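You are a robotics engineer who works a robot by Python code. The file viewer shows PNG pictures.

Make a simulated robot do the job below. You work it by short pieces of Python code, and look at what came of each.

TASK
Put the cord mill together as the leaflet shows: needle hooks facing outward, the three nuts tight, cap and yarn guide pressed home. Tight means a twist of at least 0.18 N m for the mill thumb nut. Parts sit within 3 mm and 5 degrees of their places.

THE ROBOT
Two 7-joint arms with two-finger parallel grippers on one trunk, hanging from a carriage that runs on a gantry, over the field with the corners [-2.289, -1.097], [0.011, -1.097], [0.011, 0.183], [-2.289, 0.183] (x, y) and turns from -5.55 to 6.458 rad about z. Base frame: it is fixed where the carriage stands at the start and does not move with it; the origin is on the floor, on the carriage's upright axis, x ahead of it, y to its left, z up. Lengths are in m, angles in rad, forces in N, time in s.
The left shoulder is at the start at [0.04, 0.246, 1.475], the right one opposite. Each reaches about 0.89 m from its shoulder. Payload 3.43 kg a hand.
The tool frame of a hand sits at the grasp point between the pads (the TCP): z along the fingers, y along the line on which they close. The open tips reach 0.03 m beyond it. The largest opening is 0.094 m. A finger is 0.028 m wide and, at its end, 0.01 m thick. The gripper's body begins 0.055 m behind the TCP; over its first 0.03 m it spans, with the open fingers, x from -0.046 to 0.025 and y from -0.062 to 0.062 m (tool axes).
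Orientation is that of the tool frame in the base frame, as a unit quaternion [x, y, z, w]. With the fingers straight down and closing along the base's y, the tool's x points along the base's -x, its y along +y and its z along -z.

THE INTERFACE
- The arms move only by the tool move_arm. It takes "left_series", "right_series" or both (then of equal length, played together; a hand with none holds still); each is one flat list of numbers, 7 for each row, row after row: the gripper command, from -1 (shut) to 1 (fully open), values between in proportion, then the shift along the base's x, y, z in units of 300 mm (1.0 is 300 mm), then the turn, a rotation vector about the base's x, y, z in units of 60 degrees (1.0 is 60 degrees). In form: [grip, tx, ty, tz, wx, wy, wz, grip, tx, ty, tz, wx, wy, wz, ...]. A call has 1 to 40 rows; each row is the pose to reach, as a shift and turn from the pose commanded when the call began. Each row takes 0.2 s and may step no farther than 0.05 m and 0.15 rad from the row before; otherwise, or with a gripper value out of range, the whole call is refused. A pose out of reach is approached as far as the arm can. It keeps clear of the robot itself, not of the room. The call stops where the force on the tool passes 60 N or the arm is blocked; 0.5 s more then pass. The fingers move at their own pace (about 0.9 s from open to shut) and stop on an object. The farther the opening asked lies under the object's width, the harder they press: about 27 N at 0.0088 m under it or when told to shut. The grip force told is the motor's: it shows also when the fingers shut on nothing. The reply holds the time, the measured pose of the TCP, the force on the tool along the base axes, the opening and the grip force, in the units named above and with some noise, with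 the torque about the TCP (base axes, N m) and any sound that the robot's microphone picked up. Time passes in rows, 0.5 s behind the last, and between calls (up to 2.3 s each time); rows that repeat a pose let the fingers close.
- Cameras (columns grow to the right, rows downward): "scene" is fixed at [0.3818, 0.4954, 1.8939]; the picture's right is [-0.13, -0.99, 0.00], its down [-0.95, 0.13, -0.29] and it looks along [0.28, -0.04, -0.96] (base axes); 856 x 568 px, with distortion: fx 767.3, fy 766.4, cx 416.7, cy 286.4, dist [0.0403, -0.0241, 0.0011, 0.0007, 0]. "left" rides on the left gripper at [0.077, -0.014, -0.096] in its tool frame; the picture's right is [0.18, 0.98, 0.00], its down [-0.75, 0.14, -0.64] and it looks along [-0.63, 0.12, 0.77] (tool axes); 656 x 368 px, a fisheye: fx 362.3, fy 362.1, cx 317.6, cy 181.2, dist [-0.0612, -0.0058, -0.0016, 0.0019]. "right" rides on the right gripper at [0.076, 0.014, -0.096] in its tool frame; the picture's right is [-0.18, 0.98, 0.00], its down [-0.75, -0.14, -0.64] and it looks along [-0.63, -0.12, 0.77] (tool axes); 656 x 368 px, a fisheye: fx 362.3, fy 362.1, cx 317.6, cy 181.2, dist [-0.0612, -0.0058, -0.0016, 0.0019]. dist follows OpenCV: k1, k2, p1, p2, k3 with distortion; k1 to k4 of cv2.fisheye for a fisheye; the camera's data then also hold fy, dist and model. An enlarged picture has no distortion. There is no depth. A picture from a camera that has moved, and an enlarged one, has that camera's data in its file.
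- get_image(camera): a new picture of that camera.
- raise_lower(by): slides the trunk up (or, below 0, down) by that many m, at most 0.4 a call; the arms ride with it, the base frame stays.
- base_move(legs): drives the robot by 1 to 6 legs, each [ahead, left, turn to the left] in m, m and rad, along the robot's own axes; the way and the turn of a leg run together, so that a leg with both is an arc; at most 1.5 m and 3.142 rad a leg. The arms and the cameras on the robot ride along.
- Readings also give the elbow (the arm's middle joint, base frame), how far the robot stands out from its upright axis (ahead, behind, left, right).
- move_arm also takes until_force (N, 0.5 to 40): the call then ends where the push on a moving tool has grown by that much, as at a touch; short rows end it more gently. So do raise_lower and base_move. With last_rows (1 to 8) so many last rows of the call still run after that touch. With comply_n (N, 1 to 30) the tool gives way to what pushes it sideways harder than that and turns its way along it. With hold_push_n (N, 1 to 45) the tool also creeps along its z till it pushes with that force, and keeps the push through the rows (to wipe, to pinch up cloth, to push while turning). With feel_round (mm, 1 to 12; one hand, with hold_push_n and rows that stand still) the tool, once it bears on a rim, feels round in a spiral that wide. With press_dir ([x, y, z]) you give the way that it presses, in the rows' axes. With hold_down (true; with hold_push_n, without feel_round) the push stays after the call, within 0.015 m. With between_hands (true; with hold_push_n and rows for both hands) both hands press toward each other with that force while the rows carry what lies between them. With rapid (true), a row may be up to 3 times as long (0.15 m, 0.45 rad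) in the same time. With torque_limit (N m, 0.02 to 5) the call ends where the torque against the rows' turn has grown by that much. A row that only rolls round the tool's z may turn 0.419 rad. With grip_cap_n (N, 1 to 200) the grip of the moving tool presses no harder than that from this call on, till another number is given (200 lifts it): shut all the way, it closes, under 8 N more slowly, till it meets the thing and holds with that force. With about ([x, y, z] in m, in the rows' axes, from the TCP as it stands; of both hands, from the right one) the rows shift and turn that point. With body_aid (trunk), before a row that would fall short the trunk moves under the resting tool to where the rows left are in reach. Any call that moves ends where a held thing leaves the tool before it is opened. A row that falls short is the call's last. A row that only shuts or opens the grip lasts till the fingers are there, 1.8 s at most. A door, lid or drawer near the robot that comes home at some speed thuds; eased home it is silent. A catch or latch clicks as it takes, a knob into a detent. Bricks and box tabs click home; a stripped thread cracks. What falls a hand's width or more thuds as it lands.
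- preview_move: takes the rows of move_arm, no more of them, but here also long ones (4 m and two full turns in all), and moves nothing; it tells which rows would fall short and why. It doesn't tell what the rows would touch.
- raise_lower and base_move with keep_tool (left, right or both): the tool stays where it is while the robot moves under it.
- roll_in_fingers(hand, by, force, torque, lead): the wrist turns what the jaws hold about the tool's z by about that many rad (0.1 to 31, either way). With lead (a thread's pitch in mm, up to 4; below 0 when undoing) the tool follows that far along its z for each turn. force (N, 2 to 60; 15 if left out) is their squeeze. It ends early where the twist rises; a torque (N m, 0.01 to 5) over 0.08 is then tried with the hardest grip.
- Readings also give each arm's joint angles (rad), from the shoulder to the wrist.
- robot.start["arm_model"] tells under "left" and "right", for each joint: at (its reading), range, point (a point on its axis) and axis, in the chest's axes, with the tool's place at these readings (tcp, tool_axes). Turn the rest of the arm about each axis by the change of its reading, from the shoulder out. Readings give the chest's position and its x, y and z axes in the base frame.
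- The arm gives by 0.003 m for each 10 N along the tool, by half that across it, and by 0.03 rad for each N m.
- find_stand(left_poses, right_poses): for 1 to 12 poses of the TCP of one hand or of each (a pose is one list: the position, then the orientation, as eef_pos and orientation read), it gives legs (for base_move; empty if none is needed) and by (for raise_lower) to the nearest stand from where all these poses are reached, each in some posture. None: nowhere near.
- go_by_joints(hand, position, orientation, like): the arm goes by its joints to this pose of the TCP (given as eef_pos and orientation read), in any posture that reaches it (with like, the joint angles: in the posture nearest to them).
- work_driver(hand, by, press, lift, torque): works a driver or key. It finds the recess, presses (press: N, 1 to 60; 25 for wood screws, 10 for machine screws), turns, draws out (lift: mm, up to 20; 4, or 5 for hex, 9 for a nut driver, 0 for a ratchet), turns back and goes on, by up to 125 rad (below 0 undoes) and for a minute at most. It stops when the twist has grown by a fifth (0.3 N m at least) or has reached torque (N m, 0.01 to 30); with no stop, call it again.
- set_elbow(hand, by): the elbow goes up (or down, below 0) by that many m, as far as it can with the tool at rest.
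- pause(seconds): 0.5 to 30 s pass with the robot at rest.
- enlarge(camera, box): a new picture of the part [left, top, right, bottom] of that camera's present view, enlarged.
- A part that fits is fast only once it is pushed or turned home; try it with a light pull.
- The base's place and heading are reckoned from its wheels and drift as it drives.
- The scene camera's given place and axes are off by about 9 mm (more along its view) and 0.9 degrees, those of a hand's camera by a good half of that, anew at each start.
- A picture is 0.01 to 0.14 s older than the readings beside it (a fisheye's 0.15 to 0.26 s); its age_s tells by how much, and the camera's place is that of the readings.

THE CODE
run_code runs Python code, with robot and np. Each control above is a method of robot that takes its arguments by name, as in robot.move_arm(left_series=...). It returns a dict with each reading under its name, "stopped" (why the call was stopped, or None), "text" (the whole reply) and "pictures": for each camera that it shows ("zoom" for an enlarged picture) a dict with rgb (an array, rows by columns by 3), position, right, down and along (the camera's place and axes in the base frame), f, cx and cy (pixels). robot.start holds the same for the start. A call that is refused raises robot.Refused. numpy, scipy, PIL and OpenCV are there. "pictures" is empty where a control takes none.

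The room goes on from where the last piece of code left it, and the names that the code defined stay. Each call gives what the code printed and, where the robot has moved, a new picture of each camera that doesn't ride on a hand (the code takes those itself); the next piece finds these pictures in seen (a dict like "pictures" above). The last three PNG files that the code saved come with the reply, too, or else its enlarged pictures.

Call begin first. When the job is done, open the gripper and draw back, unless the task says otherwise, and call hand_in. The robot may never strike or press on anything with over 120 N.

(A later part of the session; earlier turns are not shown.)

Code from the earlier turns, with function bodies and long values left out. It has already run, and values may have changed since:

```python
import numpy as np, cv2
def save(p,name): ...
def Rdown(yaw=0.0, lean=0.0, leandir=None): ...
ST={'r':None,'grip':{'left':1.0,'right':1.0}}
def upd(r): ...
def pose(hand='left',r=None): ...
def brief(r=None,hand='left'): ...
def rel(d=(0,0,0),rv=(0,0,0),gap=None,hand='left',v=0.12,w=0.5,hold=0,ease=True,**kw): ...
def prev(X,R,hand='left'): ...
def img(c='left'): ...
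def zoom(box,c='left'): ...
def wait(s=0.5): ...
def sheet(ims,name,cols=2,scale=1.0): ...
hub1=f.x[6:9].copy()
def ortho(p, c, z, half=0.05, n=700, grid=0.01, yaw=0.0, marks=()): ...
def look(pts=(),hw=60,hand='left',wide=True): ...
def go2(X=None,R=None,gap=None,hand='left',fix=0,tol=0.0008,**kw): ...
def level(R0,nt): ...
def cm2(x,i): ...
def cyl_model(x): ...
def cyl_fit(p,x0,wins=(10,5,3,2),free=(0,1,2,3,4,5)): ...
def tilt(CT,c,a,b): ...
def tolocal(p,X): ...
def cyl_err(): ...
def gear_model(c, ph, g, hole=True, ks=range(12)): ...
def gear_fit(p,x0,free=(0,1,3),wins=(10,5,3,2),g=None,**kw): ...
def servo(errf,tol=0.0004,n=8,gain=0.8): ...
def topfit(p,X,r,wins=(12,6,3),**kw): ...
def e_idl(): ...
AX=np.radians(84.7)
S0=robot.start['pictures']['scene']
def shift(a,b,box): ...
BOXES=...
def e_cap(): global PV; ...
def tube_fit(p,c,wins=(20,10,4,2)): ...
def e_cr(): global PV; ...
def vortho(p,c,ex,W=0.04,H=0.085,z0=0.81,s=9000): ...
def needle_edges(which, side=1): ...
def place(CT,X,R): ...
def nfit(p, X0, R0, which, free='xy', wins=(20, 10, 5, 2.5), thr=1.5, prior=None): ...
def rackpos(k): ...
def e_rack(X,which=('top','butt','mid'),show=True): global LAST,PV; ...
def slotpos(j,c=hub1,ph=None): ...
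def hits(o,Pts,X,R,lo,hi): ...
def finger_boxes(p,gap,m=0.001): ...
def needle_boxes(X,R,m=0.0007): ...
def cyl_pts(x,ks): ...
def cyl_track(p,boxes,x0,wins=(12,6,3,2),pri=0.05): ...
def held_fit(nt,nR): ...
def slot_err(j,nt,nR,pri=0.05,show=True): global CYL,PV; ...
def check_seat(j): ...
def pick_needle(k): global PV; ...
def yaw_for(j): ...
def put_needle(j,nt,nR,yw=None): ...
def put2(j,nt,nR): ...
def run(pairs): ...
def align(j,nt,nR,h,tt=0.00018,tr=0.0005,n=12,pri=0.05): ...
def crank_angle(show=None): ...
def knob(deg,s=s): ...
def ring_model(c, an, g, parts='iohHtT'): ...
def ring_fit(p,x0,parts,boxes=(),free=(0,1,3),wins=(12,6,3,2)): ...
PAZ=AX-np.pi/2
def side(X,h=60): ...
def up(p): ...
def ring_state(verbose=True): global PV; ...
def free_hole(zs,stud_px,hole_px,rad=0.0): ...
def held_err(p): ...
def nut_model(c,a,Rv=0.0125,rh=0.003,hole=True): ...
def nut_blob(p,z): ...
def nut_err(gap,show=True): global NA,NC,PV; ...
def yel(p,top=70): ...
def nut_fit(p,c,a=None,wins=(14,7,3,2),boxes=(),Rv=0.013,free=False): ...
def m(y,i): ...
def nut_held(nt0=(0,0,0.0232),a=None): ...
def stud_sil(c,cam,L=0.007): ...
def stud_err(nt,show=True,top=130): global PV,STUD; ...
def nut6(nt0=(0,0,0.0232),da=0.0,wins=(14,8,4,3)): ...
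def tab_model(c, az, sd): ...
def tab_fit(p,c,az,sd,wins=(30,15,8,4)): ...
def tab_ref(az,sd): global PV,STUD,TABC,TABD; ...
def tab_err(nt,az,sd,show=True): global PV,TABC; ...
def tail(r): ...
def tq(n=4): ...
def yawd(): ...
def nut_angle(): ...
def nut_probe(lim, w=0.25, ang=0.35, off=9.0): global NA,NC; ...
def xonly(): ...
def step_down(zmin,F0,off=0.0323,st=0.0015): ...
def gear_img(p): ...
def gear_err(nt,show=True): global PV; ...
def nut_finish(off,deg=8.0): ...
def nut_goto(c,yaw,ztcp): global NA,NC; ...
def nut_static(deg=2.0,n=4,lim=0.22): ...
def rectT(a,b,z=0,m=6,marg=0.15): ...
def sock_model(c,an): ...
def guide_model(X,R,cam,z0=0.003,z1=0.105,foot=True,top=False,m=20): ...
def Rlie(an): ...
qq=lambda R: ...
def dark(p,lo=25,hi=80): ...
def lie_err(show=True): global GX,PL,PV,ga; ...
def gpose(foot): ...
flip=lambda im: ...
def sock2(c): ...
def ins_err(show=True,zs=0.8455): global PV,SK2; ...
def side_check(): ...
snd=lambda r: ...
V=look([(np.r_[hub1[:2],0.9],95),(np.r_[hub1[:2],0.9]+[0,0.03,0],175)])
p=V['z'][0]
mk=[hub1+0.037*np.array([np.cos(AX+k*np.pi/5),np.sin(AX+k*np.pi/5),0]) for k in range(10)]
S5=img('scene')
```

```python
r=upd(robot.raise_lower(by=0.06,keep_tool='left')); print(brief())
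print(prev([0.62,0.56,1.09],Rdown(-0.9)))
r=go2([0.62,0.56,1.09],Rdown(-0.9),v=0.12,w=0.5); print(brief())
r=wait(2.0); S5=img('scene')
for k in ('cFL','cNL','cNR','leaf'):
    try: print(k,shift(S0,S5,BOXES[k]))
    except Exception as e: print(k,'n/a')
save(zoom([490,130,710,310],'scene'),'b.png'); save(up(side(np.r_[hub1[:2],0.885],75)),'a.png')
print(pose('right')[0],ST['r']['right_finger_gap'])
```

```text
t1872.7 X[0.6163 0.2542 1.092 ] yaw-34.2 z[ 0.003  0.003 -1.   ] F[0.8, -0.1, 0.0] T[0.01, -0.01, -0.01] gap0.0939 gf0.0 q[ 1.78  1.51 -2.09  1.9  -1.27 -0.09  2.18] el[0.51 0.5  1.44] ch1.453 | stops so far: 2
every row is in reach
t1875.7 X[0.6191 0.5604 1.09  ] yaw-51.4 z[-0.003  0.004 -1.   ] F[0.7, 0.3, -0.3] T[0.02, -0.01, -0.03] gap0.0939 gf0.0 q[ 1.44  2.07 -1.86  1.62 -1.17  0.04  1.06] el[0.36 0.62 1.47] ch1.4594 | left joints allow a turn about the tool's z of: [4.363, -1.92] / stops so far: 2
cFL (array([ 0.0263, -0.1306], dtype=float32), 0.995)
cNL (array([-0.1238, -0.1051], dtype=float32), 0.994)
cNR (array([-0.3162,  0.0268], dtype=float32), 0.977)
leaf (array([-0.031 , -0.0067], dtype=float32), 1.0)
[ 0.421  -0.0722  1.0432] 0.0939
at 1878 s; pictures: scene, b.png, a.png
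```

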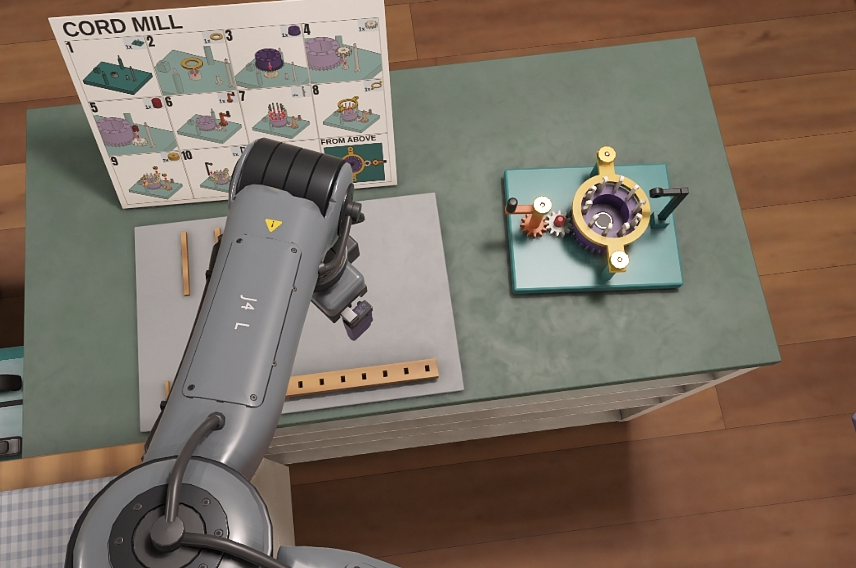

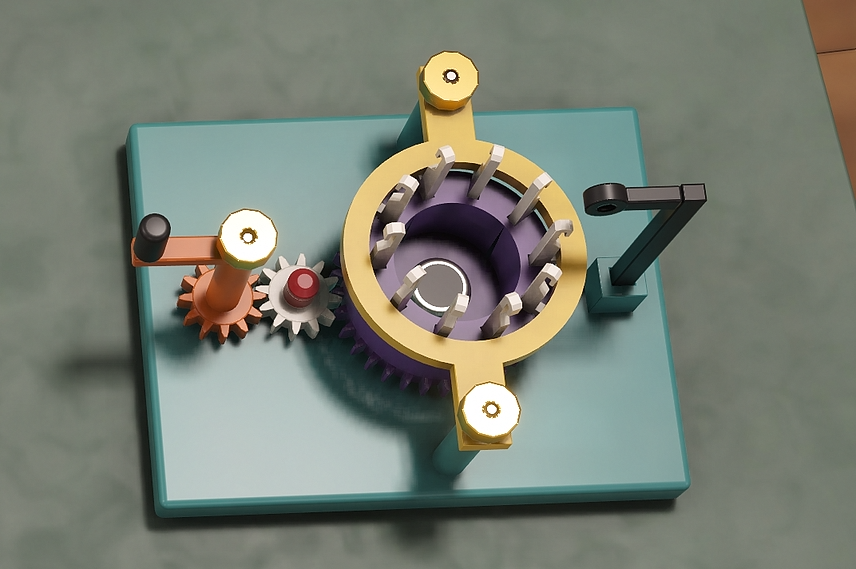

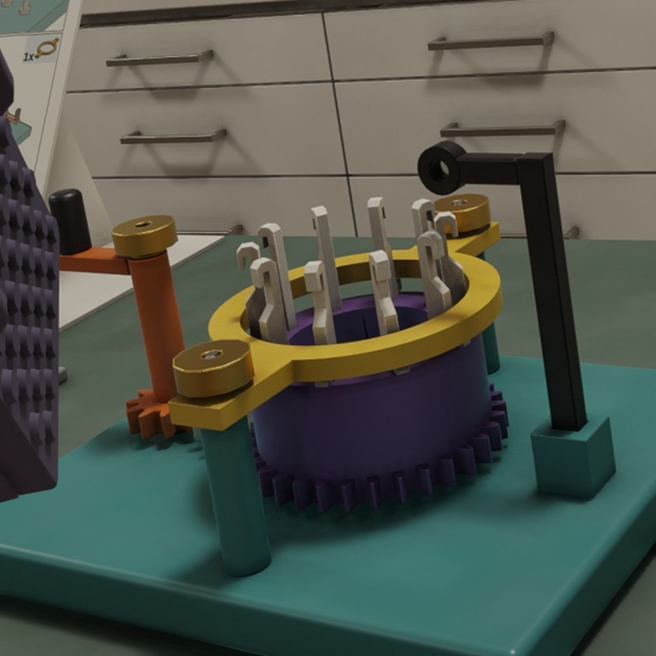

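Request:
hand_in()

```text
Handed in.
```

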